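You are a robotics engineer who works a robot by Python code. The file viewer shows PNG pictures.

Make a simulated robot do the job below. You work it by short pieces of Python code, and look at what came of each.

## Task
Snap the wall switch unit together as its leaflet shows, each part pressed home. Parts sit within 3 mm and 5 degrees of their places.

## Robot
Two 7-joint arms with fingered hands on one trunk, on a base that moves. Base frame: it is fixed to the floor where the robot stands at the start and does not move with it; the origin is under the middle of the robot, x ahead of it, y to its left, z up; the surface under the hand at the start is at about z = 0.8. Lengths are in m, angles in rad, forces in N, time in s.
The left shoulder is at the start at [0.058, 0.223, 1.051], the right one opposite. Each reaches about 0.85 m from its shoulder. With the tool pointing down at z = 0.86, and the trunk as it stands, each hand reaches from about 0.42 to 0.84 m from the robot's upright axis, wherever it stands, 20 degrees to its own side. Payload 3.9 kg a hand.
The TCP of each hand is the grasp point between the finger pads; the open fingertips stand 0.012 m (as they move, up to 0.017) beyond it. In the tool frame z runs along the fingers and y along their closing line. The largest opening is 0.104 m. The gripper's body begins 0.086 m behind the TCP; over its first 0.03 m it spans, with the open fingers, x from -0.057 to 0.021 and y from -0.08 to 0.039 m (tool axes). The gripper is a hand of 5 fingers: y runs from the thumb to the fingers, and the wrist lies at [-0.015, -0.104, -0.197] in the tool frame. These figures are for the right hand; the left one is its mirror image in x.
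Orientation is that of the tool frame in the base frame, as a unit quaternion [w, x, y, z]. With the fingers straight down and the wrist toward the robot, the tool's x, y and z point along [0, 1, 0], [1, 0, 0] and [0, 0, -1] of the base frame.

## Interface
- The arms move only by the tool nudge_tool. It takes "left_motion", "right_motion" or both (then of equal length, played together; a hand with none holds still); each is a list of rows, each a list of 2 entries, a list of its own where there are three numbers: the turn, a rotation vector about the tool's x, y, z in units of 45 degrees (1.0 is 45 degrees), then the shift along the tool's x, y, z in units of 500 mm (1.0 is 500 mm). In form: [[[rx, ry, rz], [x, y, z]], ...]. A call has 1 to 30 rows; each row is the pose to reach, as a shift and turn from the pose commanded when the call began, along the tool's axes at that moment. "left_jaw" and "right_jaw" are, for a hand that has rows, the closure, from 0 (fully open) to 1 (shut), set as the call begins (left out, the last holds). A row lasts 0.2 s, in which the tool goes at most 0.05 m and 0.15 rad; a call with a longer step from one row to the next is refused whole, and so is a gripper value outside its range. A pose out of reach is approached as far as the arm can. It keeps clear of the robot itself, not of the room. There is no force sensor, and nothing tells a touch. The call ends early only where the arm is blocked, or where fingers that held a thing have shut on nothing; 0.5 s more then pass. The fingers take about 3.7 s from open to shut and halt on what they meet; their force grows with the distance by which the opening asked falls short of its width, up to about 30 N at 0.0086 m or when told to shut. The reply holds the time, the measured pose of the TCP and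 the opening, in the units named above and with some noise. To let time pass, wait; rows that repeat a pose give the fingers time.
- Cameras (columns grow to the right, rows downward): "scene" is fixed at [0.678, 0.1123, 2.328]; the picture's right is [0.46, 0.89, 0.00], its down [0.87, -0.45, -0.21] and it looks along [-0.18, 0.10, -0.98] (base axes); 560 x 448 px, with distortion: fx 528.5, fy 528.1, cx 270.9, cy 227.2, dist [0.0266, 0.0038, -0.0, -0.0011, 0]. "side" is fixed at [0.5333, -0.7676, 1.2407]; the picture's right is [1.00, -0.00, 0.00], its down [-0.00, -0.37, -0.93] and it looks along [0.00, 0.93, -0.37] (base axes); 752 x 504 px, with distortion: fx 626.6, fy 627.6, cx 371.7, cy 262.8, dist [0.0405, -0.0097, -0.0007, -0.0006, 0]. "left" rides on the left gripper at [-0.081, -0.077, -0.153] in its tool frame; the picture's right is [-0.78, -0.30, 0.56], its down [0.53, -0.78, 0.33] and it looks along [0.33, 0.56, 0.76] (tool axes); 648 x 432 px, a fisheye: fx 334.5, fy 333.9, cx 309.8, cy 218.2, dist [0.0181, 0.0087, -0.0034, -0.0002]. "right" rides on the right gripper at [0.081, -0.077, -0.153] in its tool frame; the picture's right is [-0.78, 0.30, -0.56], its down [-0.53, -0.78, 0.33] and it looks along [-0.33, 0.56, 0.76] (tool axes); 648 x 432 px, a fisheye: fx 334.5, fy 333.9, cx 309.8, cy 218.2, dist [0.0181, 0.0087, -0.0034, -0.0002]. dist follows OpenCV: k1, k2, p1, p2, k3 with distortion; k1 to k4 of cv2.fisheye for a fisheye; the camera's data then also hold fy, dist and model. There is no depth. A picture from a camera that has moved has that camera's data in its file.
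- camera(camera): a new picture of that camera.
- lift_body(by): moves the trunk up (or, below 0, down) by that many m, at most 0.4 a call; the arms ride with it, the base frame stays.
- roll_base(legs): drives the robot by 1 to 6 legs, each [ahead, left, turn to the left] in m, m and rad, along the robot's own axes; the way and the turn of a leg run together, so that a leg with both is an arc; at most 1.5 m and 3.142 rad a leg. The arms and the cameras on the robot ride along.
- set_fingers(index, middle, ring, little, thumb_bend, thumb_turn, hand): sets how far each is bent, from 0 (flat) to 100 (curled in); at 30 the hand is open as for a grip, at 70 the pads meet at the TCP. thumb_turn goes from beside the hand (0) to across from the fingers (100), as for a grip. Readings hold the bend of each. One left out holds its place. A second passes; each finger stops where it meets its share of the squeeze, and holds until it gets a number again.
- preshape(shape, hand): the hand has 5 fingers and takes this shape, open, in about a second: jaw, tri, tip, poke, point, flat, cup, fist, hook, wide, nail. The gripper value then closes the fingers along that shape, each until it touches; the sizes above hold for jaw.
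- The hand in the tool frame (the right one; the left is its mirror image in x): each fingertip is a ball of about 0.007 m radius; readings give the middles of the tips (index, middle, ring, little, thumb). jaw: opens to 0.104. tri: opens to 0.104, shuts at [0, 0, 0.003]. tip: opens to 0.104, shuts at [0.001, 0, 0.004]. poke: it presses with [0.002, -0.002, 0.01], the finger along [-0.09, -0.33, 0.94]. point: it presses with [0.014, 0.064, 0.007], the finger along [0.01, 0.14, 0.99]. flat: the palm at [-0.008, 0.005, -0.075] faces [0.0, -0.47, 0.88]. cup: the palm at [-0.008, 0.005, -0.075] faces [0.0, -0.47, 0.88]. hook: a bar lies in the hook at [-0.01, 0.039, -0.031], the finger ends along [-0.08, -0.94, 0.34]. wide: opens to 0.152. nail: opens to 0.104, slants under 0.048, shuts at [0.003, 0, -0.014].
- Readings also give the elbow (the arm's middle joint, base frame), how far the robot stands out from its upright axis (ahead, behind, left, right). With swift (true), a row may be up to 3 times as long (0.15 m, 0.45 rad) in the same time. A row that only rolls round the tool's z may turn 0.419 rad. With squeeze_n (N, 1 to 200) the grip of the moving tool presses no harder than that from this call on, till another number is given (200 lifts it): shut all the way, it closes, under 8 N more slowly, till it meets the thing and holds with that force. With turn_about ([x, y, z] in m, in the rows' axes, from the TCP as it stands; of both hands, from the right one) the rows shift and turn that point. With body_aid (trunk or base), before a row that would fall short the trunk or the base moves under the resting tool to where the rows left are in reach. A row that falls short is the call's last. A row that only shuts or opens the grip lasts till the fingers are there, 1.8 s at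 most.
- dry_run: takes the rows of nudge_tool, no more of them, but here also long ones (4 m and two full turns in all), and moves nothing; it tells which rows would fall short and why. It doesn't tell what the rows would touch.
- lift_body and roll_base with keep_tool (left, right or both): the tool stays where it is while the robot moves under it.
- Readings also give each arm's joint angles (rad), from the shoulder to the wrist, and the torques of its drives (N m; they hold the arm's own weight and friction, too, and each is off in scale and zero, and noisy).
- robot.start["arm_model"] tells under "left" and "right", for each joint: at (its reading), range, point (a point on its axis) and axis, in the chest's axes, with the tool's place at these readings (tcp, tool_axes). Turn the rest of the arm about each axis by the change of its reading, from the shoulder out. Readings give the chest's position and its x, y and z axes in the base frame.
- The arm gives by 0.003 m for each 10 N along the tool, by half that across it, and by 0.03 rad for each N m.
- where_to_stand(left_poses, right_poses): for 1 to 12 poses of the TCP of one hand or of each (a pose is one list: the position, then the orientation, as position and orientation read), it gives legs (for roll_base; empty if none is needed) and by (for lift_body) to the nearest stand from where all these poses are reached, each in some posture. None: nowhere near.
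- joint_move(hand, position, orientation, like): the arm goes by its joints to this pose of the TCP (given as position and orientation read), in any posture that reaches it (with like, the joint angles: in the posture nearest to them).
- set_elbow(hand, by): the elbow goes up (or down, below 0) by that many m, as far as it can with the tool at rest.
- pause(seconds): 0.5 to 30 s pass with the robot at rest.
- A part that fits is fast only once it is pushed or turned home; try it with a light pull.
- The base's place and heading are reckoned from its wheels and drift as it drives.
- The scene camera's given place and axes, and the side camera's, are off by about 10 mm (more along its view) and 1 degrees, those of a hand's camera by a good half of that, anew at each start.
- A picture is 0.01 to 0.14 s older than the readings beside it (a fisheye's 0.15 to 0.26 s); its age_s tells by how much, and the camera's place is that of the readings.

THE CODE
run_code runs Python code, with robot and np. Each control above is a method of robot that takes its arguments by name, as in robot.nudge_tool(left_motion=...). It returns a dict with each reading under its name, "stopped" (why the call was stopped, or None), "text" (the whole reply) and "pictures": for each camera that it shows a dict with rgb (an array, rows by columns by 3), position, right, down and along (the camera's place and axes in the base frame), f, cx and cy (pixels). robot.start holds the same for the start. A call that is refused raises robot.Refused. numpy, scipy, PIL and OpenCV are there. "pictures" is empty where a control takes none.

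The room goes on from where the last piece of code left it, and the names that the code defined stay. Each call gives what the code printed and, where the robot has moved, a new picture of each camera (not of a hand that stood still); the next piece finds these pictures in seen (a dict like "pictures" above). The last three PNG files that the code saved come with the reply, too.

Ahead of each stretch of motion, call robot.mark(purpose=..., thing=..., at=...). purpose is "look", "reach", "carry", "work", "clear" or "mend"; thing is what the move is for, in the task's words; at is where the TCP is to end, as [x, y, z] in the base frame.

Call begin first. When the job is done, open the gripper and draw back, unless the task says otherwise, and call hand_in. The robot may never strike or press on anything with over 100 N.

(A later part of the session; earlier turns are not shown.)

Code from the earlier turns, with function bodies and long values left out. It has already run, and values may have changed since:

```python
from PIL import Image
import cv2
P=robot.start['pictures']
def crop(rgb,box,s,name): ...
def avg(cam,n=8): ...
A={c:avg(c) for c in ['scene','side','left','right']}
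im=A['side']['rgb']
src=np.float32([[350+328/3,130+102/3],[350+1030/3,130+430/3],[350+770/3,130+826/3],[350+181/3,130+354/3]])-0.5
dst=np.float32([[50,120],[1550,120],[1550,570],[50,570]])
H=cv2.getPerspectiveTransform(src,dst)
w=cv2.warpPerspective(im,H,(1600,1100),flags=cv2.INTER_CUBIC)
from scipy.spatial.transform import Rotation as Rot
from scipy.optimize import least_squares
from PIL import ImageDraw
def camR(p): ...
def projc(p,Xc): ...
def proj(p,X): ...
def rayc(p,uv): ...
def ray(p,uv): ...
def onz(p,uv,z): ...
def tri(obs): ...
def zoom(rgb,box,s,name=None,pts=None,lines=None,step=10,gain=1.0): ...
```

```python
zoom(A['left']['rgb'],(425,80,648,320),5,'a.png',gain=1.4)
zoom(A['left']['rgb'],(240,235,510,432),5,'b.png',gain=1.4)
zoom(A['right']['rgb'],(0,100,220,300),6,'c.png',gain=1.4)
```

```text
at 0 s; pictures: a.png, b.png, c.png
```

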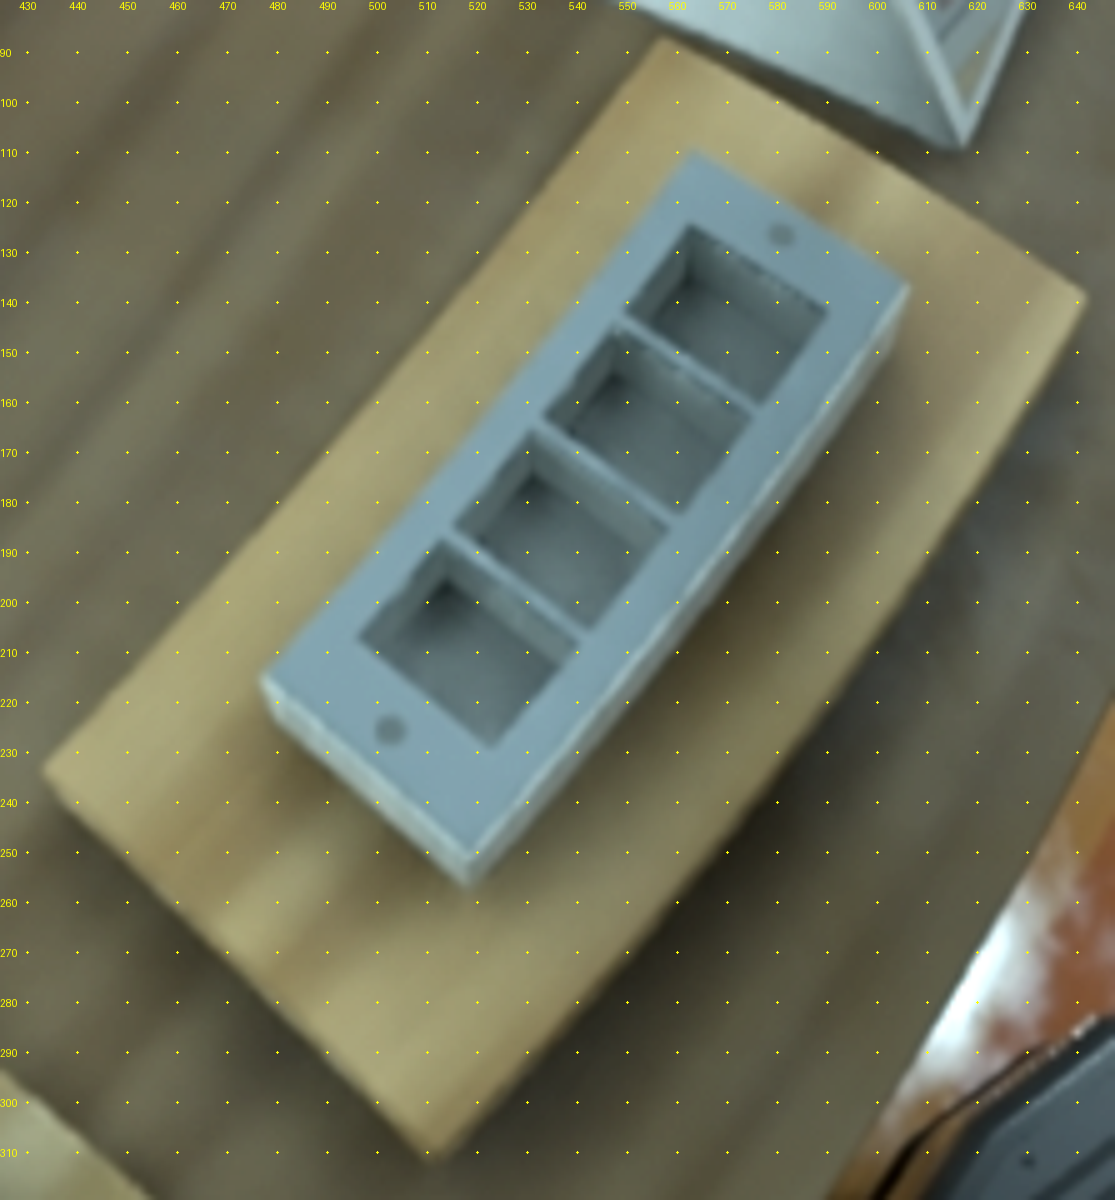

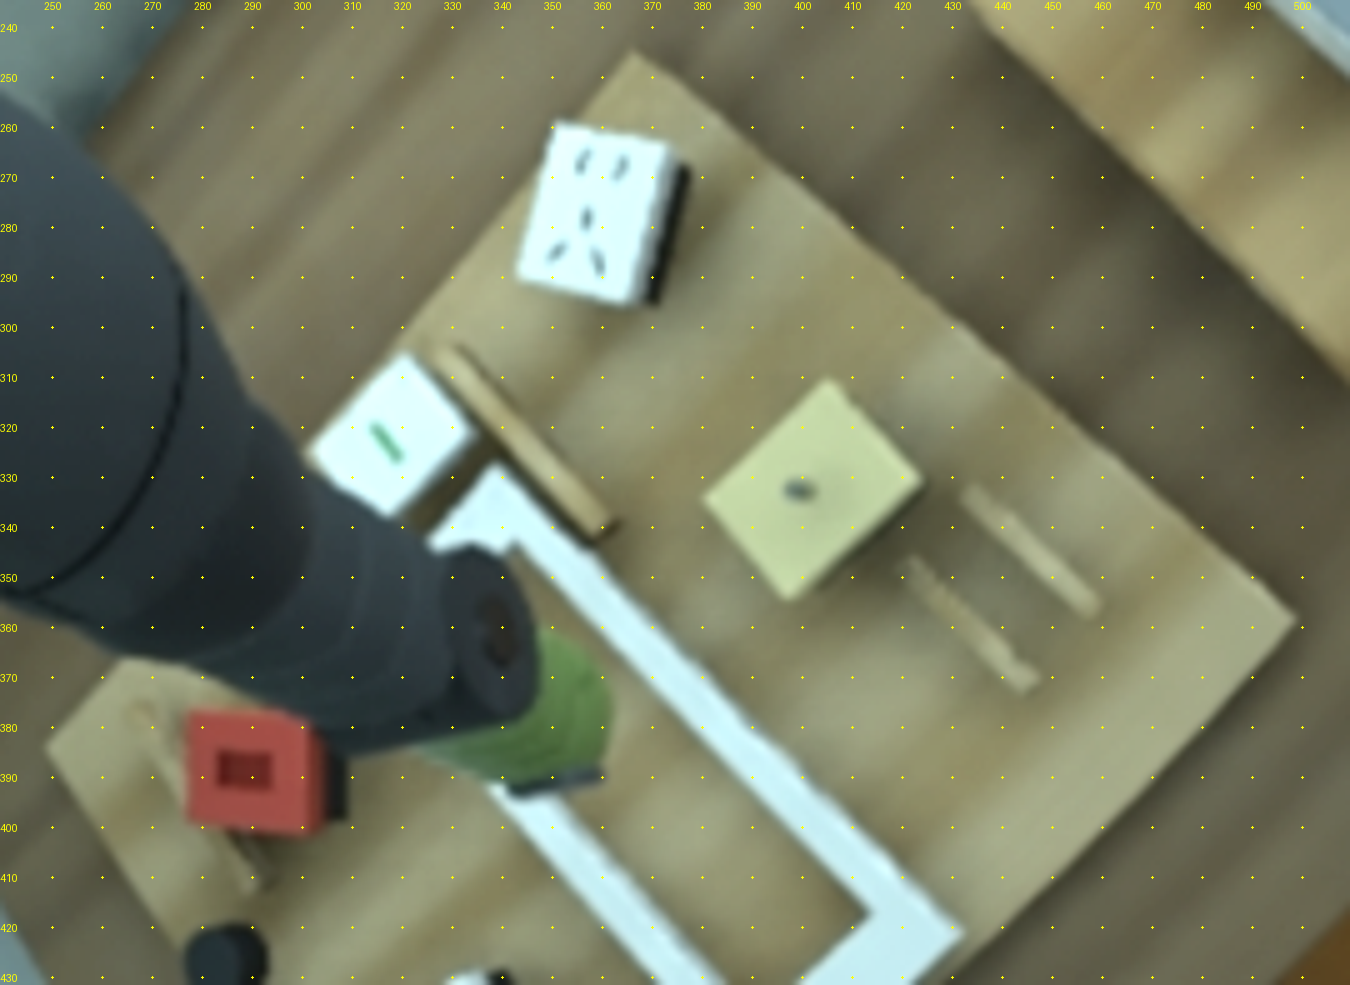

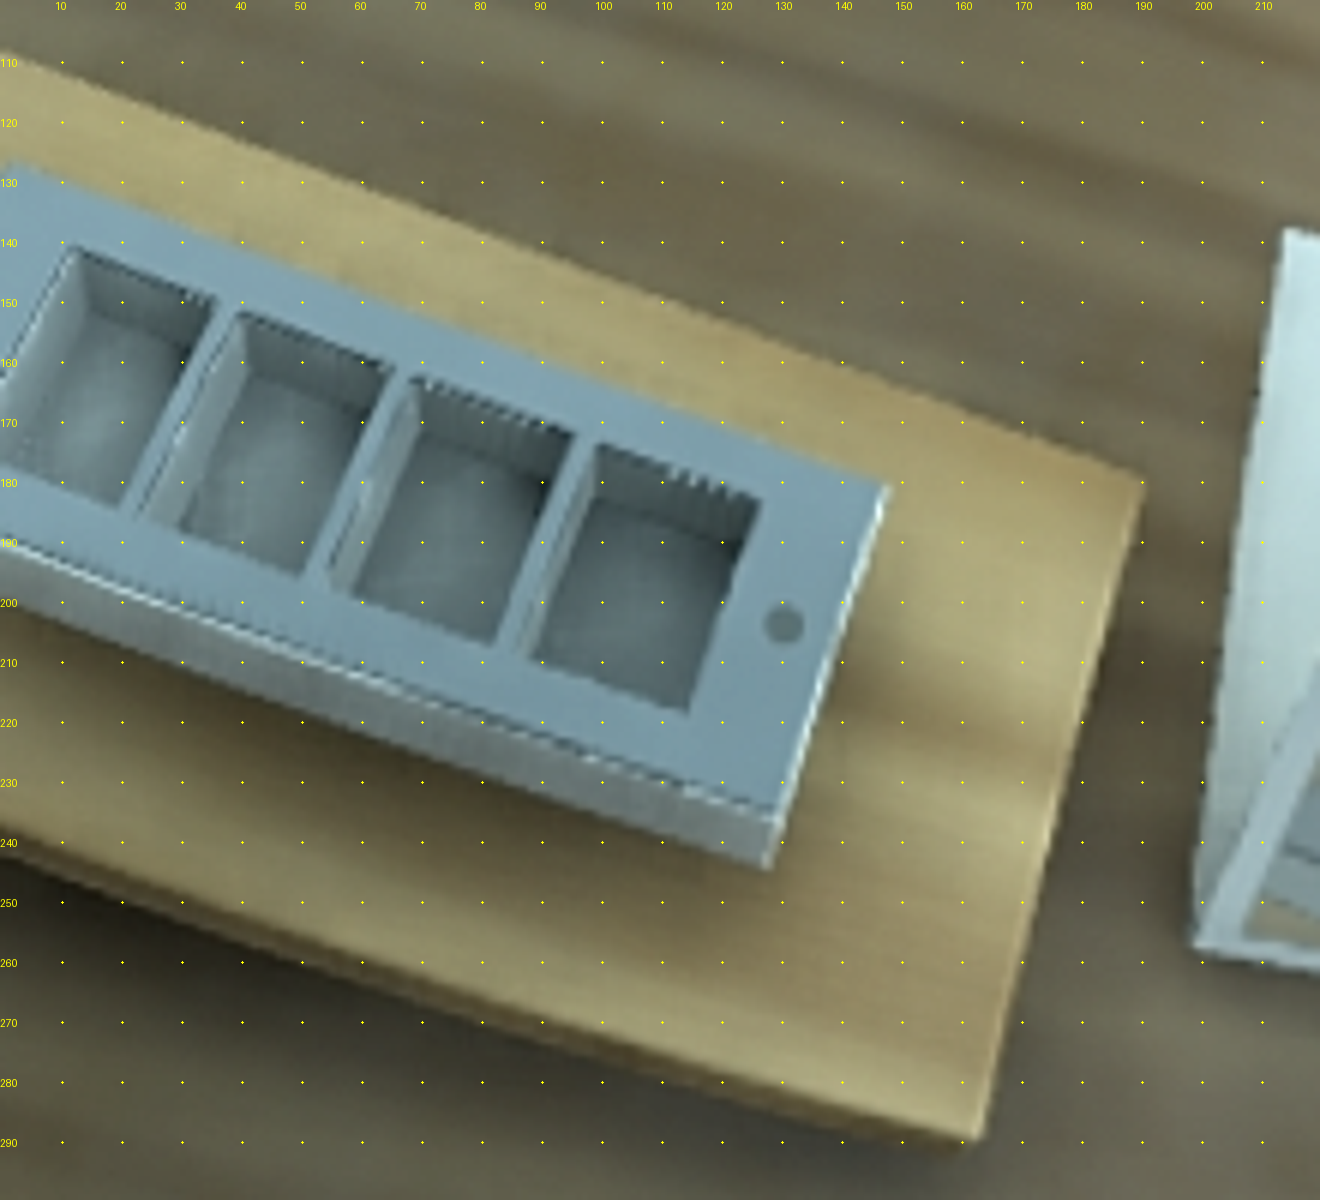

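```python
def uz(x0,y0,s): return lambda a,b:np.array([(a+0.5)/s-0.5+x0,(b+0.5)/s-0.5+y0])
sa=uz(220,200,9); sb=uz(300,110,8); sd=uz(230,175,7); la=uz(425,80,5); lb=uz(240,235,5); rc=uz(0,100,6)
O={
'boxNL':dict(scene=sa(690,260),side=sd(582,358),left=la(470,851)),
'boxFL':dict(scene=sa(846,415),side=sd(838,341),left=la(262,678),right=rc(12,160)),
'boxFR':dict(scene=sa(402,836),side=sd(1039,615),left=la(694,149),right=rc(888,486)),
'boxNR':dict(scene=sa(245,678),side=sd(735,641),left=la(909,285),right=rc(777,817)),
'scL':dict(scene=sa(744,360),side=sd(720,357),left=la(390,730)),
'scR':dict(scene=sa(344,736),side=sd(878,602),left=la(781,235),right=rc(783,624)),
'bdNL':dict(scene=sa(720,91),side=sd(408,430),left=la(436,1160)),
'bdFL':dict(scene=sa(1043,411),side=sd(938,385),left=la(41,768)),
'bdFR':dict(scene=sa(366,1062),left=la(661,35),right=rc(1146,479)),
'bdNR':dict(scene=sa(44,715),side=sd(607,900),left=la(1088,296),right=rc(983,1138)),
'trNL':dict(scene=sb(575,40),side=sd(50,147)),
'trNR':dict(scene=sb(37,667),side=sd(275,462),left=lb(1297,619)),
'trFR':dict(scene=sb(585,1101),side=sd(1112,348),left=lb(633,49)),
'trFL':dict(scene=sb(1116,449),side=sd(760,76),left=lb(45,748)),
'so1':dict(scene=sb(545,857),side=sd(850,226),left=lb(630,304)),
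'so2':dict(scene=sb(646,880),left=lb(516,277)),
'so3':dict(scene=sb(623,1006),side=sd(1043,231),left=lb(556,121)),
'so4':dict(scene=sb(520,986),side=sd(963,256),left=lb(668,145)),
'ye1':dict(scene=sb(394,651),side=sd(531,232),left=lb(789,601)),
'ye2':dict(side=sd(652,226),left=lb(702,498)),
'ye3':dict(scene=sb(378,808),side=sd(686,276),left=lb(828,378)),
'ye4':dict(scene=sb(304,738),side=sd(560,284),left=lb(922,480)),
'frNR':dict(scene=sb(248,437),side=sd(203,303),left=lb(964,932)),
'frFR':dict(scene=sb(665,750),side=sd(795,222),left=lb(496,463)),
'frFL':dict(scene=sb(778,607),side=sd(720,169)),
'rk1':dict(scene=sb(766,683),side=sd(795,173),left=lb(385,519)),
'rk2':dict(scene=sb(839,746),side=sd(895,163),left=lb(306,452)),
'rk3':dict(scene=sb(762,832),left=lb(404,352)),
'rk4':dict(scene=sb(687,770),left=lb(474,431)),
'rkc':dict(scene=sb(764,756),side=sd(860,185),left=lb(387,442)),
're1':dict(scene=sb(770,425),side=sd(555,80)),
're2':dict(scene=sb(897,411),side=sd(617,57),left=lb(186,822)),
're3':dict(scene=sb(912,510),side=sd(711,64),left=lb(188,711)),
're4':dict(scene=sb(783,524),side=sd(645,95),left=lb(308,712)),
'blc':dict(scene=sb(609,271),side=sd(304,98)),
'knob':dict(scene=sb(860,301),side=sd(487,76),left=lb(218,962)),
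}
cams=['scene','side','left','right']
names=list(O)
X0=np.array([tri([(A[c],uv) for c,uv in O[n].items()])[0] for n in names])
def adj(p,d):
    q=dict(p); q['R']=camR(p)@Rot.from_rotvec(d[:3]).as_matrix(); q['t']=p['position']+d[3:]; return q
def res(x):
    D=x[:24].reshape(4,6); X=x[24:].reshape(-1,3); C={c:adj(A[c],D[i]) for i,c in enumerate(cams)}
    r=[]
    for n,Xi in zip(names,X):
        for c,uv in O[n].items(): r+=list((proj(C[c],Xi)[0]-uv)/0.5)
    for i,c in enumerate(cams):
        k=1 if i<2 else 0.55
        r+=list(D[i,:3]/(0.012*k))+list(D[i,3:]/(0.008*k))
    Z=dict(zip(names,X[:,2]))
    for g in (['boxNL','boxFL','boxFR','boxNR','scL','scR'],['bdNL','bdFL','bdFR','bdNR'],['trNL','trNR','trFR','trFL'],['so1','so2','so3','so4','ye1','ye2','ye3','ye4'],['frNR','frFR','frFL'],['rk1','rk2','rk3','rk4','rkc'],['re1','re2','re3','re4']):
        z=np.array([Z[n] for n in g]); r+=list((z-z.mean())/0.0004)
    return np.array(r)
s=least_squares(res,np.r_[np.zeros(24),X0.ravel()],loss='soft_l1')
D=s.x[:24].reshape(4,6); X=dict(zip(names,s.x[24:].reshape(-1,3))); C={c:adj(A[c],D[i]) for i,c in enumerate(cams)}
print(D)
for n in names: print(n,X[n],{c:(proj(C[c],X[n])[0]-uv).round(1) for c,uv in O[n].items()})
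def dd(a,b):
    v=X[b]-X[a]; return round(np.linalg.norm(v)*1000,1),round(np.degrees(np.arctan2(v[1],v[0])),1)
for a,b in [('boxNL','boxFL'),('boxNR','boxFR'),('boxNR','boxNL'),('boxFR','boxFL'),('scR','scL'),('so1','so2'),('so2','so3'),('so4','so3'),('so1','so4'),('ye1','ye2'),('ye2','ye3'),('ye4','ye3'),('ye1','ye4'),('re1','re2'),('re2','re3'),('re4','re3'),('re1','re4'),('rk1','rk2'),('rk2','rk3'),('rk4','rk3'),('rk1','rk4'),('frNR','frFR'),('frFR','frFL')]: print(a,b,dd(a,b))
```

```text
[[ 0.0091 -0.0091  0.0083 -0.0031 -0.0016  0.0022]
 [-0.0119 -0.0065 -0.006  -0.0031  0.0032  0.0034]
 [-0.0031  0.0033  0.0013  0.      0.002  -0.0021]
 [ 0.0022  0.0023 -0.0015  0.0019 -0.0026  0.0003]]
boxNL [0.4197 0.3085 0.8687] {'scene': array([0.2, 0.5]), 'side': array([0.3, 0.4]), 'left': array([0.1, 0.4])}
boxFL [0.4846 0.3278 0.8684] {'scene': array([-0.1,  0.1]), 'side': array([-0. , -0.4]), 'left': array([-0.1, -0.2]), 'right': array([-0.1,  0.1])}
boxFR [0.5359 0.1437 0.8682] {'scene': array([-0.5,  0.2]), 'side': array([-0.5, -0.9]), 'left': array([-0.3, -0.3]), 'right': array([-0.,  0.])}
boxNR [0.4696 0.1256 0.8683] {'scene': array([ 0.2, -0.4]), 'side': array([-0. , -0.4]), 'left': array([ 0.1, -0.1]), 'right': array([ 0.2, -0.1])}
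scL [0.455  0.3088 0.8687] {'scene': array([0.2, 0.2]), 'side': array([0.1, 0.6]), 'left': array([0.1, 0.2])}
scR [0.5007 0.1443 0.8687] {'scene': array([ 0.3, -0.1]), 'side': array([0. , 0.4]), 'left': array([-0. ,  0.3]), 'right': array([0.2, 0. ])}
bdNL [0.3666 0.3494 0.8344] {'scene': array([ 0.1, -0.3]), 'side': array([-0.4, -0.1]), 'left': array([-0.1, -0.3])}
bdFL [0.5096 0.3887 0.8344] {'scene': array([-0. ,  0.6]), 'side': array([-0.1, -0.2]), 'left': array([-0. ,  0.1])}
bdFR [0.5891 0.1033 0.8345] {'scene': array([-0.2, -0.1]), 'left': array([-0. ,  0.1]), 'right': array([ 0.1, -0.1])}
bdNR [0.4465 0.0631 0.8346] {'scene': array([-0.2,  0.1]), 'side': array([0.4, 0.2]), 'left': array([0.2, 0. ]), 'right': array([-0.3,  0. ])}
trNL [0.1996 0.6916 0.8107] {'scene': array([ 0. , -0.1]), 'side': array([0. , 0.1])}
trNR [0.3233 0.3898 0.8106] {'scene': array([ 0.2, -0.1]), 'side': array([-0.2, -0.4]), 'left': array([ 0.1, -0.2])}
trFR [0.5611 0.4873 0.8107] {'scene': array([ 0.1, -0.1]), 'side': array([0.3, 0.1]), 'left': array([0.1, 0.2])}
trFL [0.4383 0.7882 0.8107] {'scene': array([ 0.2, -0. ]), 'side': array([ 0.1, -0. ]), 'left': array([0.2, 0. ])}
so1 [0.4796 0.511  0.8406] {'scene': array([-0.1,  0.3]), 'side': array([-0.7,  0.3]), 'left': array([-0.3, -0.1])}
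so2 [0.5034 0.5396 0.8406] {'scene': array([-0.,  0.]), 'left': array([-0.,  0.])}
so3 [0.5398 0.5095 0.8406] {'scene': array([ 0.2, -0.1]), 'side': array([ 0., -0.]), 'left': array([0.1, 0. ])}
so4 [0.5154 0.4815 0.8406] {'scene': array([ 0.3, -0.5]), 'side': array([-0.2,  0.4]), 'left': array([ 0. , -0.3])}
ye1 [0.3853 0.5019 0.8407] {'scene': array([-0.1, -0.2]), 'side': array([0.1, 0.5]), 'left': array([-0.1, -0. ])}
ye2 [0.4207 0.5131 0.8406] {'side': array([-0. , -0.1]), 'left': array([ 0., -0.])}
ye3 [0.4342 0.468  0.8405] {'scene': array([ 0. , -0.3]), 'side': array([-0. , -0.5]), 'left': array([ 0.1, -0.2])}
ye4 [0.3984 0.4568 0.8406] {'scene': array([-0.1, -0.3]), 'side': array([ 0.1, -0.1]), 'left': array([-0. , -0.1])}
frNR [0.2854 0.4989 0.8204] {'scene': array([-0. ,  0.6]), 'side': array([-0.1, -0.3]), 'left': array([-0. ,  0.1])}
frFR [0.4616 0.5761 0.8206] {'scene': array([-0.1, -0. ]), 'side': array([0.3, 0.6]), 'left': array([-0.1,  0.2])}
frFL [0.4333 0.6408 0.8204] {'scene': array([-0.1, -0.1]), 'side': array([ 0.1, -0.2])}
rk1 [0.4596 0.6161 0.8256] {'scene': array([-0.9,  1.2]), 'side': array([0.2, 0.3]), 'left': array([-0.3,  0.4])}
rk2 [0.4913 0.634  0.8254] {'scene': array([ 0.7, -0.2]), 'side': array([-0.1, -0.5]), 'left': array([ 0.4, -0.1])}
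rk3 [0.5057 0.5901 0.8255] {'scene': array([-0.1,  0. ]), 'left': array([-0.1,  0. ])}
rk4 [0.4725 0.577  0.8255] {'scene': array([-0.4,  0.1]), 'left': array([-0.2,  0. ])}
rkc [0.4816 0.6058 0.8255] {'scene': array([0.1, 0.1]), 'side': array([ 0.3, -0.1]), 'left': array([0.2, 0.2])}
re1 [0.3759 0.6674 0.841 ] {'scene': array([0.3, 0.1]), 'side': array([-0.2,  0.6])}
re2 [0.3925 0.7103 0.8408] {'scene': array([-0.2,  0.1]), 'side': array([-0.4, -0.8]), 'left': array([-0.1, -0.2])}
re3 [0.4263 0.6966 0.8409] {'scene': array([-0.1, -0.6]), 'side': array([-0.2, -0.2]), 'left': array([-0.1, -0.5])}
re4 [0.4104 0.6527 0.841 ] {'scene': array([ 0.3, -0.2]), 'side': array([1.1, 0.3]), 'left': array([0.3, 0.2])}
blc [0.2956 0.6443 0.8424] {'scene': array([-0., -0.]), 'side': array([0., 0.])}
knob [0.3464 0.7257 0.8273] {'scene': array([-0.2,  0.2]), 'side': array([0. , 0.1]), 'left': array([-0.2,  0.1])}
boxNL boxFL (np.float64(67.7), np.float64(16.5))
boxNR boxFR (np.float64(68.8), np.float64(15.2))
boxNR boxNL (np.float64(189.6), np.float64(105.3))
boxFR boxFL (np.float64(191.1), np.float64(105.6))
scR scL (np.float64(170.7), np.float64(105.5))
so1 so2 (np.float64(37.2), np.float64(50.3))
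so2 so3 (np.float64(47.3), np.float64(-39.7))
so4 so3 (np.float64(37.1), np.float64(48.9))
so1 so4 (np.float64(46.3), np.float64(-39.5))
ye1 ye2 (np.float64(37.1), np.float64(17.5))
ye2 ye3 (np.float64(47.0), np.float64(-73.3))
ye4 ye3 (np.float64(37.5), np.float64(17.4))
ye1 ye4 (np.float64(46.9), np.float64(-73.8))
re1 re2 (np.float64(46.0), np.float64(68.9))
re2 re3 (np.float64(36.5), np.float64(-22.0))
re4 re3 (np.float64(46.8), np.float64(70.1))
re1 re4 (np.float64(37.5), np.float64(-23.1))
rk1 rk2 (np.float64(36.4), np.float64(29.5))
rk2 rk3 (np.float64(46.3), np.float64(-71.8))
rk4 rk3 (np.float64(35.7), np.float64(21.4))
rk1 rk4 (np.float64(41.1), np.float64(-71.8))
frNR frFR (np.float64(192.4), np.float64(23.7))
frFR frFL (np.float64(70.6), np.float64(113.6))
at 0 s; pictures: none, as the robot has not moved
```

```python
r=robot.camera(camera='left'); print(r.keys()); print(r['text'])
ps=[];Rs=[]
for i in range(10):
    p=robot.camera(camera='left')['pictures']['left']; ps.append(p['position']); Rs.append(Rot.from_matrix(camR(A['left']).T@camR(p)).as_rotvec())
print(np.mean(ps,0),np.std(ps,0),np.std(Rs,0)); print(repr(p['position'].tolist()),p['right'].tolist())
def Ryaw(deg):
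    a=np.radians(deg); y=np.array([np.cos(a),np.sin(a),0]); z=np.array([0,0,-1.]); return np.array([np.cross(y,z),y,z]).T
def q2R(q): return Rot.from_quat([q[1],q[2],q[3],q[0]]).as_matrix()
def R2q(R):
    q=Rot.from_matrix(R).as_quat(); return [float(q[3]),float(q[0]),float(q[1]),float(q[2])]
cmd={h:(np.array(robot.start[h+'_position']),q2R(robot.start[h+'_orientation'])) for h in('left','right')}
print(robot.start['left_orientation'],cmd)
def row(h,p,R):
    p0,R0=cmd[h]
    return [(Rot.from_matrix(R0.T@R).as_rotvec()/(np.pi/4)).tolist(),(R0.T@(np.array(p)-p0)/0.5).tolist()]
def dry(h,poses):
    r=robot.dry_run(**{h+'_motion':[row(h,p,Ryaw(y) if np.isscalar(y) else y) for p,y in poses]}); return r['text']
for n,p,y in [('yellow',(0.41,0.485,0.845),106.5),('red',(0.401,0.682,0.845),69.5),('socket',(0.51,0.51,0.845),-39.6),('blue',(0.296,0.644,0.845),12.7),('rocker',(0.482,0.606,0.83),110),('rocker',(0.482,0.606,0.83),20),('knob',(0.346,0.726,0.83),60),('frame',(0.36,0.57,0.825),113.7),('s1',(0.463,0.28,0.88),15.5),('s4',(0.493,0.173,0.88),15.5),('s4h',(0.493,0.173,0.95),15.5),('s1r',(0.463,0.28,0.89),105.5),('s1r',(0.463,0.28,0.89),-74.5)]:
    print(n,dry('left',[(p,y)]))
```

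```text
dict_keys(['stopped', 'text', 'taken', 'pictures'])
taken
[0.3366 0.3606 1.2667] [0. 0. 0.] [0. 0. 0.]
[0.3366, 0.3606, 1.2667] [-0.2972, -0.7757, -0.5567]
[0.0, 0.707, 0.707, -0.002] {'left': (array([0.413 , 0.4412, 1.1138]), array([[-0.    ,  1.    , -0.0028],
       [ 1.    , -0.    , -0.0028],
       [-0.0028, -0.0028, -1.    ]])), 'right': (array([0.437 , 0.0165, 1.0706]), array([[ 0.0014,  1.    , -0.0014],
       [ 1.    , -0.0014, -0.0014],
       [-0.0014, -0.0014, -1.    ]]))}
yellow every row is in reach
left fingertips at the last pose, as now bent (base frame): [[0.398, 0.543, 0.844], [0.382, 0.539, 0.843], [0.365, 0.536, 0.847], [0.352, 0.528, 0.866], [0.426, 0.429, 0.845]]
red every row is in reach
left fingertips at the last pose, as now bent (base frame): [[0.426, 0.735, 0.845], [0.41, 0.742, 0.844], [0.395, 0.749, 0.848], [0.38, 0.751, 0.867], [0.379, 0.628, 0.845]]
socket every row is in reach
left fingertips at the last pose, as now bent (base frame): [[0.55, 0.469, 0.844], [0.562, 0.482, 0.843], [0.573, 0.494, 0.847], [0.58, 0.508, 0.866], [0.464, 0.549, 0.845]]
blue every row is in reach
left fingertips at the last pose, as now bent (base frame): [[0.353, 0.652, 0.844], [0.35, 0.669, 0.843], [0.347, 0.685, 0.847], [0.341, 0.699, 0.866], [0.238, 0.632, 0.845]]
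rocker every row is in reach
left fingertips at the last pose, as now bent (base frame): [[0.467, 0.664, 0.83], [0.451, 0.659, 0.829], [0.434, 0.654, 0.832], [0.421, 0.646, 0.851], [0.501, 0.552, 0.83]]
rocker every row is in reach
left fingertips at the last pose, as now bent (base frame): [[0.538, 0.621, 0.83], [0.533, 0.638, 0.829], [0.528, 0.654, 0.833], [0.52, 0.667, 0.852], [0.426, 0.587, 0.83]]
knob every row is in reach
left fingertips at the last pose, as now bent (base frame): [[0.379, 0.774, 0.83], [0.365, 0.784, 0.829], [0.351, 0.793, 0.833], [0.336, 0.798, 0.852], [0.316, 0.676, 0.83]]
frame every row is in reach
left fingertips at the last pose, as now bent (base frame): [[0.341, 0.626, 0.824], [0.325, 0.621, 0.823], [0.309, 0.615, 0.827], [0.297, 0.606, 0.846], [0.383, 0.517, 0.825]]
s1 every row is in reach
left fingertips at the last pose, as now bent (base frame): [[0.52, 0.291, 0.879], [0.516, 0.307, 0.878], [0.512, 0.324, 0.882], [0.505, 0.338, 0.901], [0.405, 0.265, 0.879]]
s4 every row is in reach
left fingertips at the last pose, as now bent (base frame): [[0.55, 0.184, 0.878], [0.546, 0.2, 0.877], [0.542, 0.217, 0.882], [0.536, 0.231, 0.901], [0.435, 0.158, 0.879]]
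s4h every row is in reach
left fingertips at the last pose, as now bent (base frame): [[0.549, 0.183, 0.948], [0.546, 0.2, 0.947], [0.542, 0.217, 0.952], [0.535, 0.23, 0.971], [0.435, 0.158, 0.949]]
s1r every row is in reach
left fingertips at the last pose, as now bent (base frame): [[0.452, 0.338, 0.889], [0.436, 0.335, 0.888], [0.419, 0.331, 0.891], [0.405, 0.324, 0.91], [0.478, 0.224, 0.889]]
s1r every row is in reach
left fingertips at the last pose, as now bent (base frame): [[0.472, 0.223, 0.888], [0.488, 0.227, 0.887], [0.505, 0.23, 0.891], [0.519, 0.237, 0.91], [0.446, 0.338, 0.89]]
at 0 s; pictures: scene, side
```

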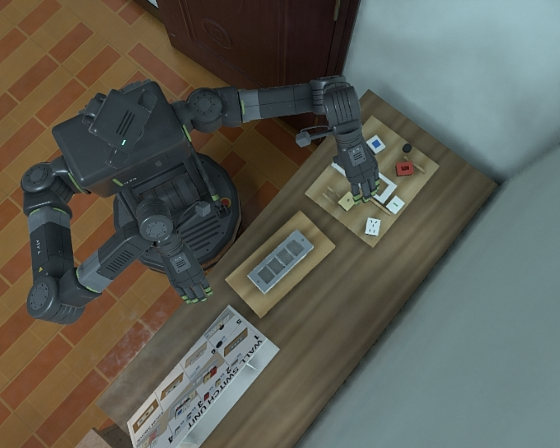

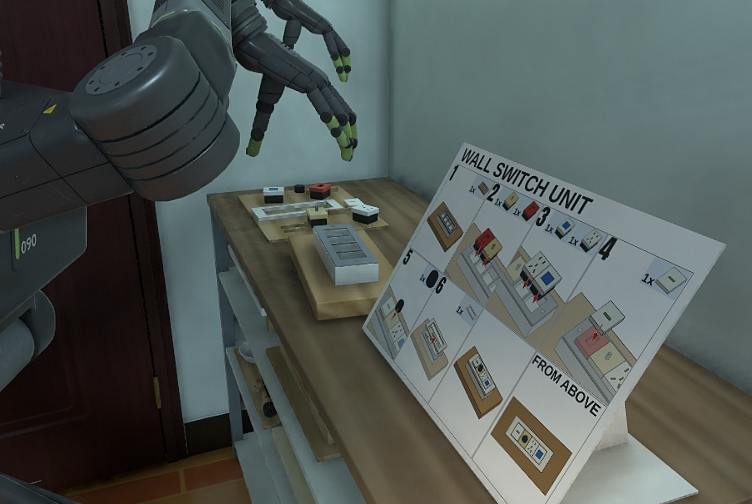

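```python
print('leaflet TL',tri([(C['side'],(464,142.5)),(C['scene'],(279.5,350)),(C['right'],(309,33))]))
print('leaflet BL',tri([(C['side'],(362,328.5)),(C['scene'],(228.5,304.5)),(C['right'],(198.5,257))]))
print('table',onz(C['scene'],[(369,90),(499,182),(97,403),(300,440)],0.805))
print(dry('right',[((0.38,-0.14,1.0),45)]))
print(dry('right',[((0.36,-0.13,0.97),50)]))
print(dry('left',[((0.41,0.485,0.90),106.5)]))
from scipy.interpolate import PchipInterpolator
from scipy.spatial.transform import Slerp
LOG=[]
def mkpath(h,wps,vmax=0.04,wmax=0.125,n=None,blend=0.03,nmin=2):
    """wps: list of (pos, yaw or R); rounded polyline, eased; returns list of (p,R)"""
    p0,R0=cmd[h]
    Ps=[p0]+[np.array(p,float) for p,_ in wps]; Rs=[R0]+[Ryaw(y) if np.isscalar(y) else y for _,y in wps]
    cost=[max(np.linalg.norm(Ps[i+1]-Ps[i])/vmax,Rot.from_matrix(Rs[i].T@Rs[i+1]).magnitude()/wmax,1e-3) for i in range(len(wps))]
    T=np.r_[0,np.cumsum(cost)]; N=600; tt=np.linspace(0,T[-1],N)
    Pd=np.stack([np.interp(tt,T,np.array(Ps)[:,k]) for k in range(3)],1)
    sl=Slerp(T,Rot.from_matrix(np.array(Rs)))
    if len(wps)>1 and blend>0:
        w=int(min(blend/vmax,min(cost)*0.8)/T[-1]*N)
        if w>1:
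            ext=np.r_[2*Pd[0]-Pd[w:0:-1],Pd,2*Pd[-1]-Pd[-2:-w-2:-1]]
            k=np.ones(2*w+1)/(2*w+1); Pd=np.stack([np.convolve(ext[:,j],k,'valid') for j in range(3)],1)
    if n is None: n=max(nmin,int(np.ceil(T[-1]+2.0)))
    i=np.arange(n); v=np.minimum(1,np.minimum((i+1)/3,(n-i)/3)); u=np.cumsum(v)/v.sum()*T[-1]; u[-1]=T[-1]
    return [(np.array([np.interp(a,tt,Pd[:,k]) for k in range(3)]),sl(min(a,T[-1])).as_matrix()) for a in u]
last={}
def show(r,h='left'):
    R=q2R(r[h+'_orientation']); p=np.array(r[h+'_position'])
    print('t',r['t'],'stopped',r['stopped'],'pos',p,'err mm',((p-cmd[h][0])*1000).round(1),'rot err deg',np.degrees(Rot.from_matrix(cmd[h][1].T@R).as_rotvec()).round(2),'w',r[h+'_width'])
    print(' tips',np.array(r[h+'_fingertips']).tolist(),'bend',r[h+'_bend']); print(' q',r[h+'_joint angles'],'tau',r[h+'_joint torques'],'elbow',r[h+'_elbow'],'base',r['robot x, y, heading'],'chest',r['chest position'])
def play(left=None,right=None,**kw):
    global last
    a=dict(kw)
    if left is not None: a['left_motion']=[row('left',p,R) for p,R in left]
    if right is not None: a['right_motion']=[row('right',p,R) for p,R in right]
    r=robot.nudge_tool(**a)
    if left is not None: cmd['left']=left[-1]
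    if right is not None: cmd['right']=right[-1]
    last=r; LOG.append((dict(cmd),{k:v for k,v in r.items() if k!='pictures'}))
    if left is not None: show(r,'left')
    if right is not None: show(r,'right')
    if r['stopped']: print(r['text'])
    return r
pl=mkpath('left',[((0.411,0.484,0.90),106.5)]); print(len(pl))
```

```text
leaflet TL (array([0.6715, 0.104 , 1.06  ]), [array([12.2,  2.5]), array([-6. , -5.9]), array([-5.1, -8.4])])
leaflet BL (array([0.5134, 0.0401, 0.806 ]), [array([ 0. , -0.2]), array([0. , 0.2]), array([-0.2,  0.3])])
table [[ 0.1231  0.728   0.805 ]
 [ 0.5643  0.9198  0.805 ]
 [ 0.584  -0.3988  0.805 ]
 [ 0.9273  0.0489  0.805 ]]
every row is in reach
right fingertips at the last pose, as now bent (base frame): [[0.415, -0.095, 0.997], [0.428, -0.107, 0.996], [0.44, -0.119, 1.0], [0.449, -0.131, 1.019], [0.337, -0.182, 0.998]]
every row is in reach
right fingertips at the last pose, as now bent (base frame): [[0.391, -0.082, 0.967], [0.405, -0.092, 0.966], [0.418, -0.103, 0.97], [0.428, -0.115, 0.989], [0.321, -0.176, 0.968]]
every row is in reach
left fingertips at the last pose, as now bent (base frame): [[0.398, 0.543, 0.899], [0.382, 0.539, 0.898], [0.365, 0.535, 0.902], [0.351, 0.528, 0.921], [0.426, 0.429, 0.9]]
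17
at 0 s; pictures: scene, side
```

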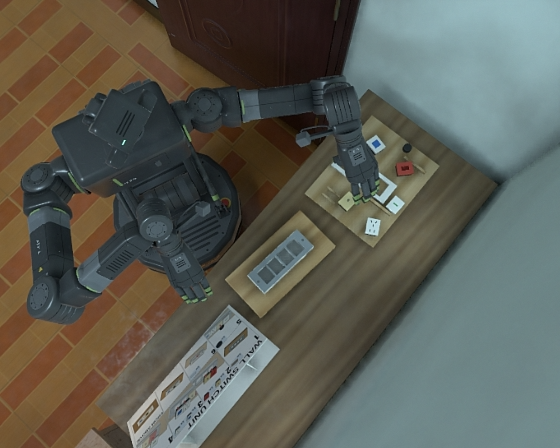

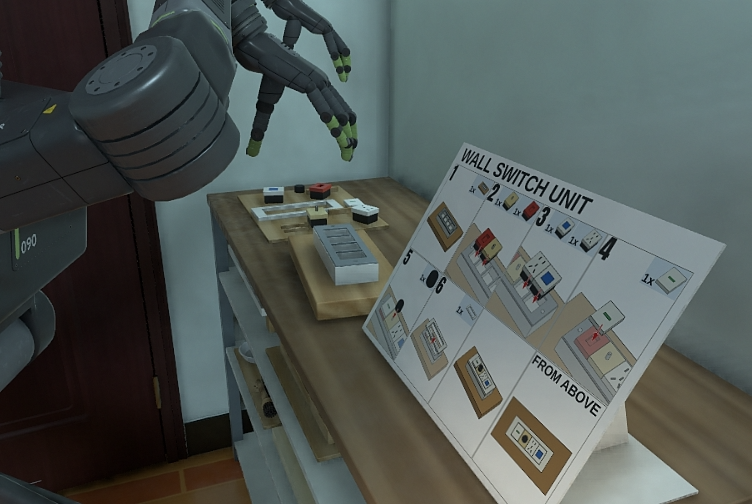

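```python
VIEWS=[]
def keep(name,r,cams=('left',),n=6):
    v={'name':name,'read':{k:x for k,x in r.items() if k!='pictures'},'cmd':dict(cmd)}
    for c in cams: v[c]=avg(c,n)
    VIEWS.append(v); return v
V={}
V['start']={'name':'start','read':{k:x for k,x in robot.start.items() if k!='pictures'},'cmd':dict(cmd),**A}
robot.mark(purpose='reach',thing='yellow dimmer module',at=[0.41,0.485,0.843])
r=robot.preshape(shape='tri',hand='left'); show(r)
pl=mkpath('left',[((0.411,0.485,0.895),106.5)])
pr=mkpath('right',[((0.36,-0.13,0.98),50)],n=len(pl))
r=play(pl,pr,left_jaw=0.3)
V['y_hover']=keep('y_hover',r,('left','right','side','scene'))
```

```text
t 0.9 stopped None pos [0.413  0.4414 1.1137] err mm [ 0.   0.2 -0.1] rot err deg [0. 0. 0.] w 0.1022
 tips [[-0.0077, 0.0579, 0.0028], [0.0095, 0.0592, 0.0045], [0.0247, -0.0081, -0.0502], [0.0359, -0.0094, -0.0553], [-0.0001, -0.0594, 0.0018]] bend [31.0, 30.0, 92.0, 92.0, 30.0, 97.0]
 q [1.592, 1.244, -0.394, 1.772, 1.41, -2.014, 0.351] tau [9.01, 1.54, 4.61, -0.96, -0.29, 0.9, -0.03] elbow [0.1714, 0.5293, 1.0518] base [0.0003, 0.0012, 0.002] chest [0.0198, 0.0024, 1.057]
t 5.5 stopped None pos [0.4105 0.4842 0.897 ] err mm [-0.5 -0.8  2. ] rot err deg [ 0.03 -0.23 -0.05] w 0.074
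 tips [[-0.0087, 0.0434, 0.0038], [0.0085, 0.0432, 0.0043], [0.0242, -0.0074, -0.0549], [0.0361, -0.0077, -0.0617], [0.0002, -0.0446, 0.0031]] bend [42.0, 42.0, 95.0, 96.0, 42.0, 99.0]
 q [2.311, 1.265, -2.103, 1.897, 1.288, -2.014, 2.353] tau [9.92, -5.82, 6.94, -1.66, -0.51, -0.4, 0.0] elbow [0.1598, 0.5276, 1.1024] base [0.0003, 0.0012, 0.002] chest [0.0193, 0.001, 1.057]
t 5.5 stopped None pos [ 0.3584 -0.1306  0.9799] err mm [-1.6 -0.6 -0.1] rot err deg [-0.08 -0.22 -0.12] w 0.1038
 tips [[0.0059, 0.0579, 0.0027], [-0.0113, 0.0593, 0.0046], [-0.0288, 0.0588, 0.0001], [-0.0432, 0.0569, -0.0186], [-0.0005, -0.0591, 0.0022]] bend [30.0, 30.0, 30.0, 30.0, 30.0, 97.0]
 q [1.773, 1.035, -1.059, 2.374, -1.482, 1.361, -2.621] tau [11.16, 0.32, 4.83, -1.5, -0.69, -0.66, -0.18] elbow [0.2387, -0.4962, 1.0659] base [0.0003, 0.0012, 0.002] chest [0.0193, 0.001, 1.057]
at 5 s; pictures: scene, right, left, side
```

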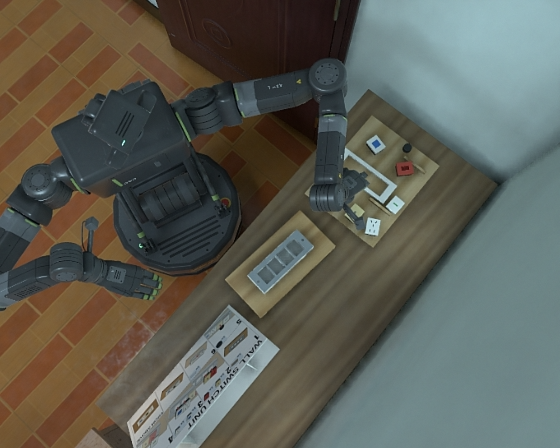

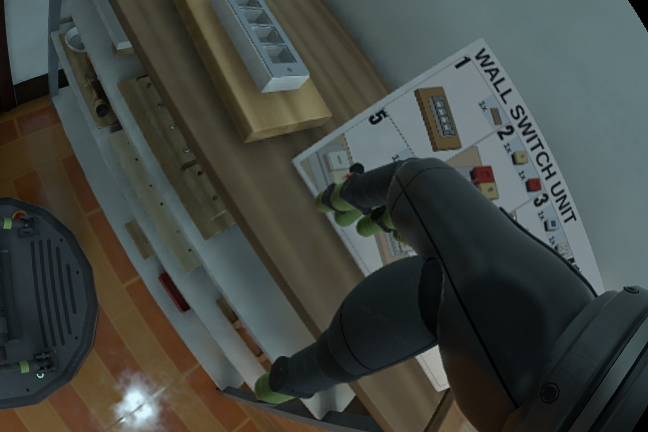

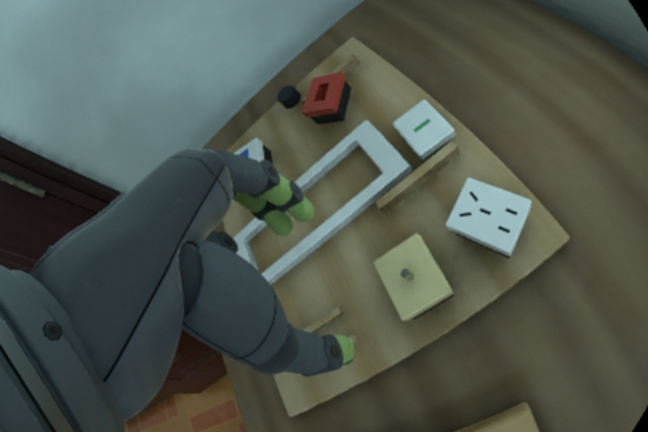

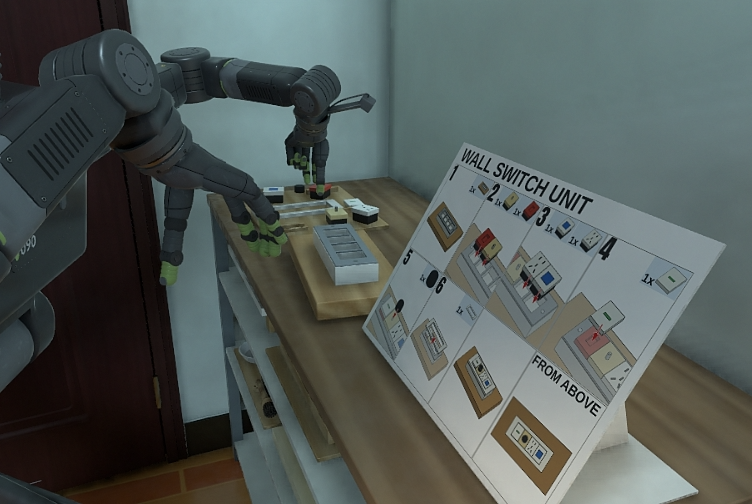

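```python
v=V['y_hover']
a=zoom(A['side']['rgb'],(250,160,400,250),6); b=zoom(v['side']['rgb'],(250,160,400,250),6)
im=Image.new('RGB',(900,1080)); im.paste(a,(0,0)); im.paste(b,(0,540)); im.save('a.png')
zoom(v['left']['rgb'],(330,150,580,340),5,'b.png',gain=1.2)
zoom(v['left']['rgb'],(220,25,480,215),5,'c.png',gain=1.2)
```

```text
at 5 s; pictures: a.png, b.png, c.png
```

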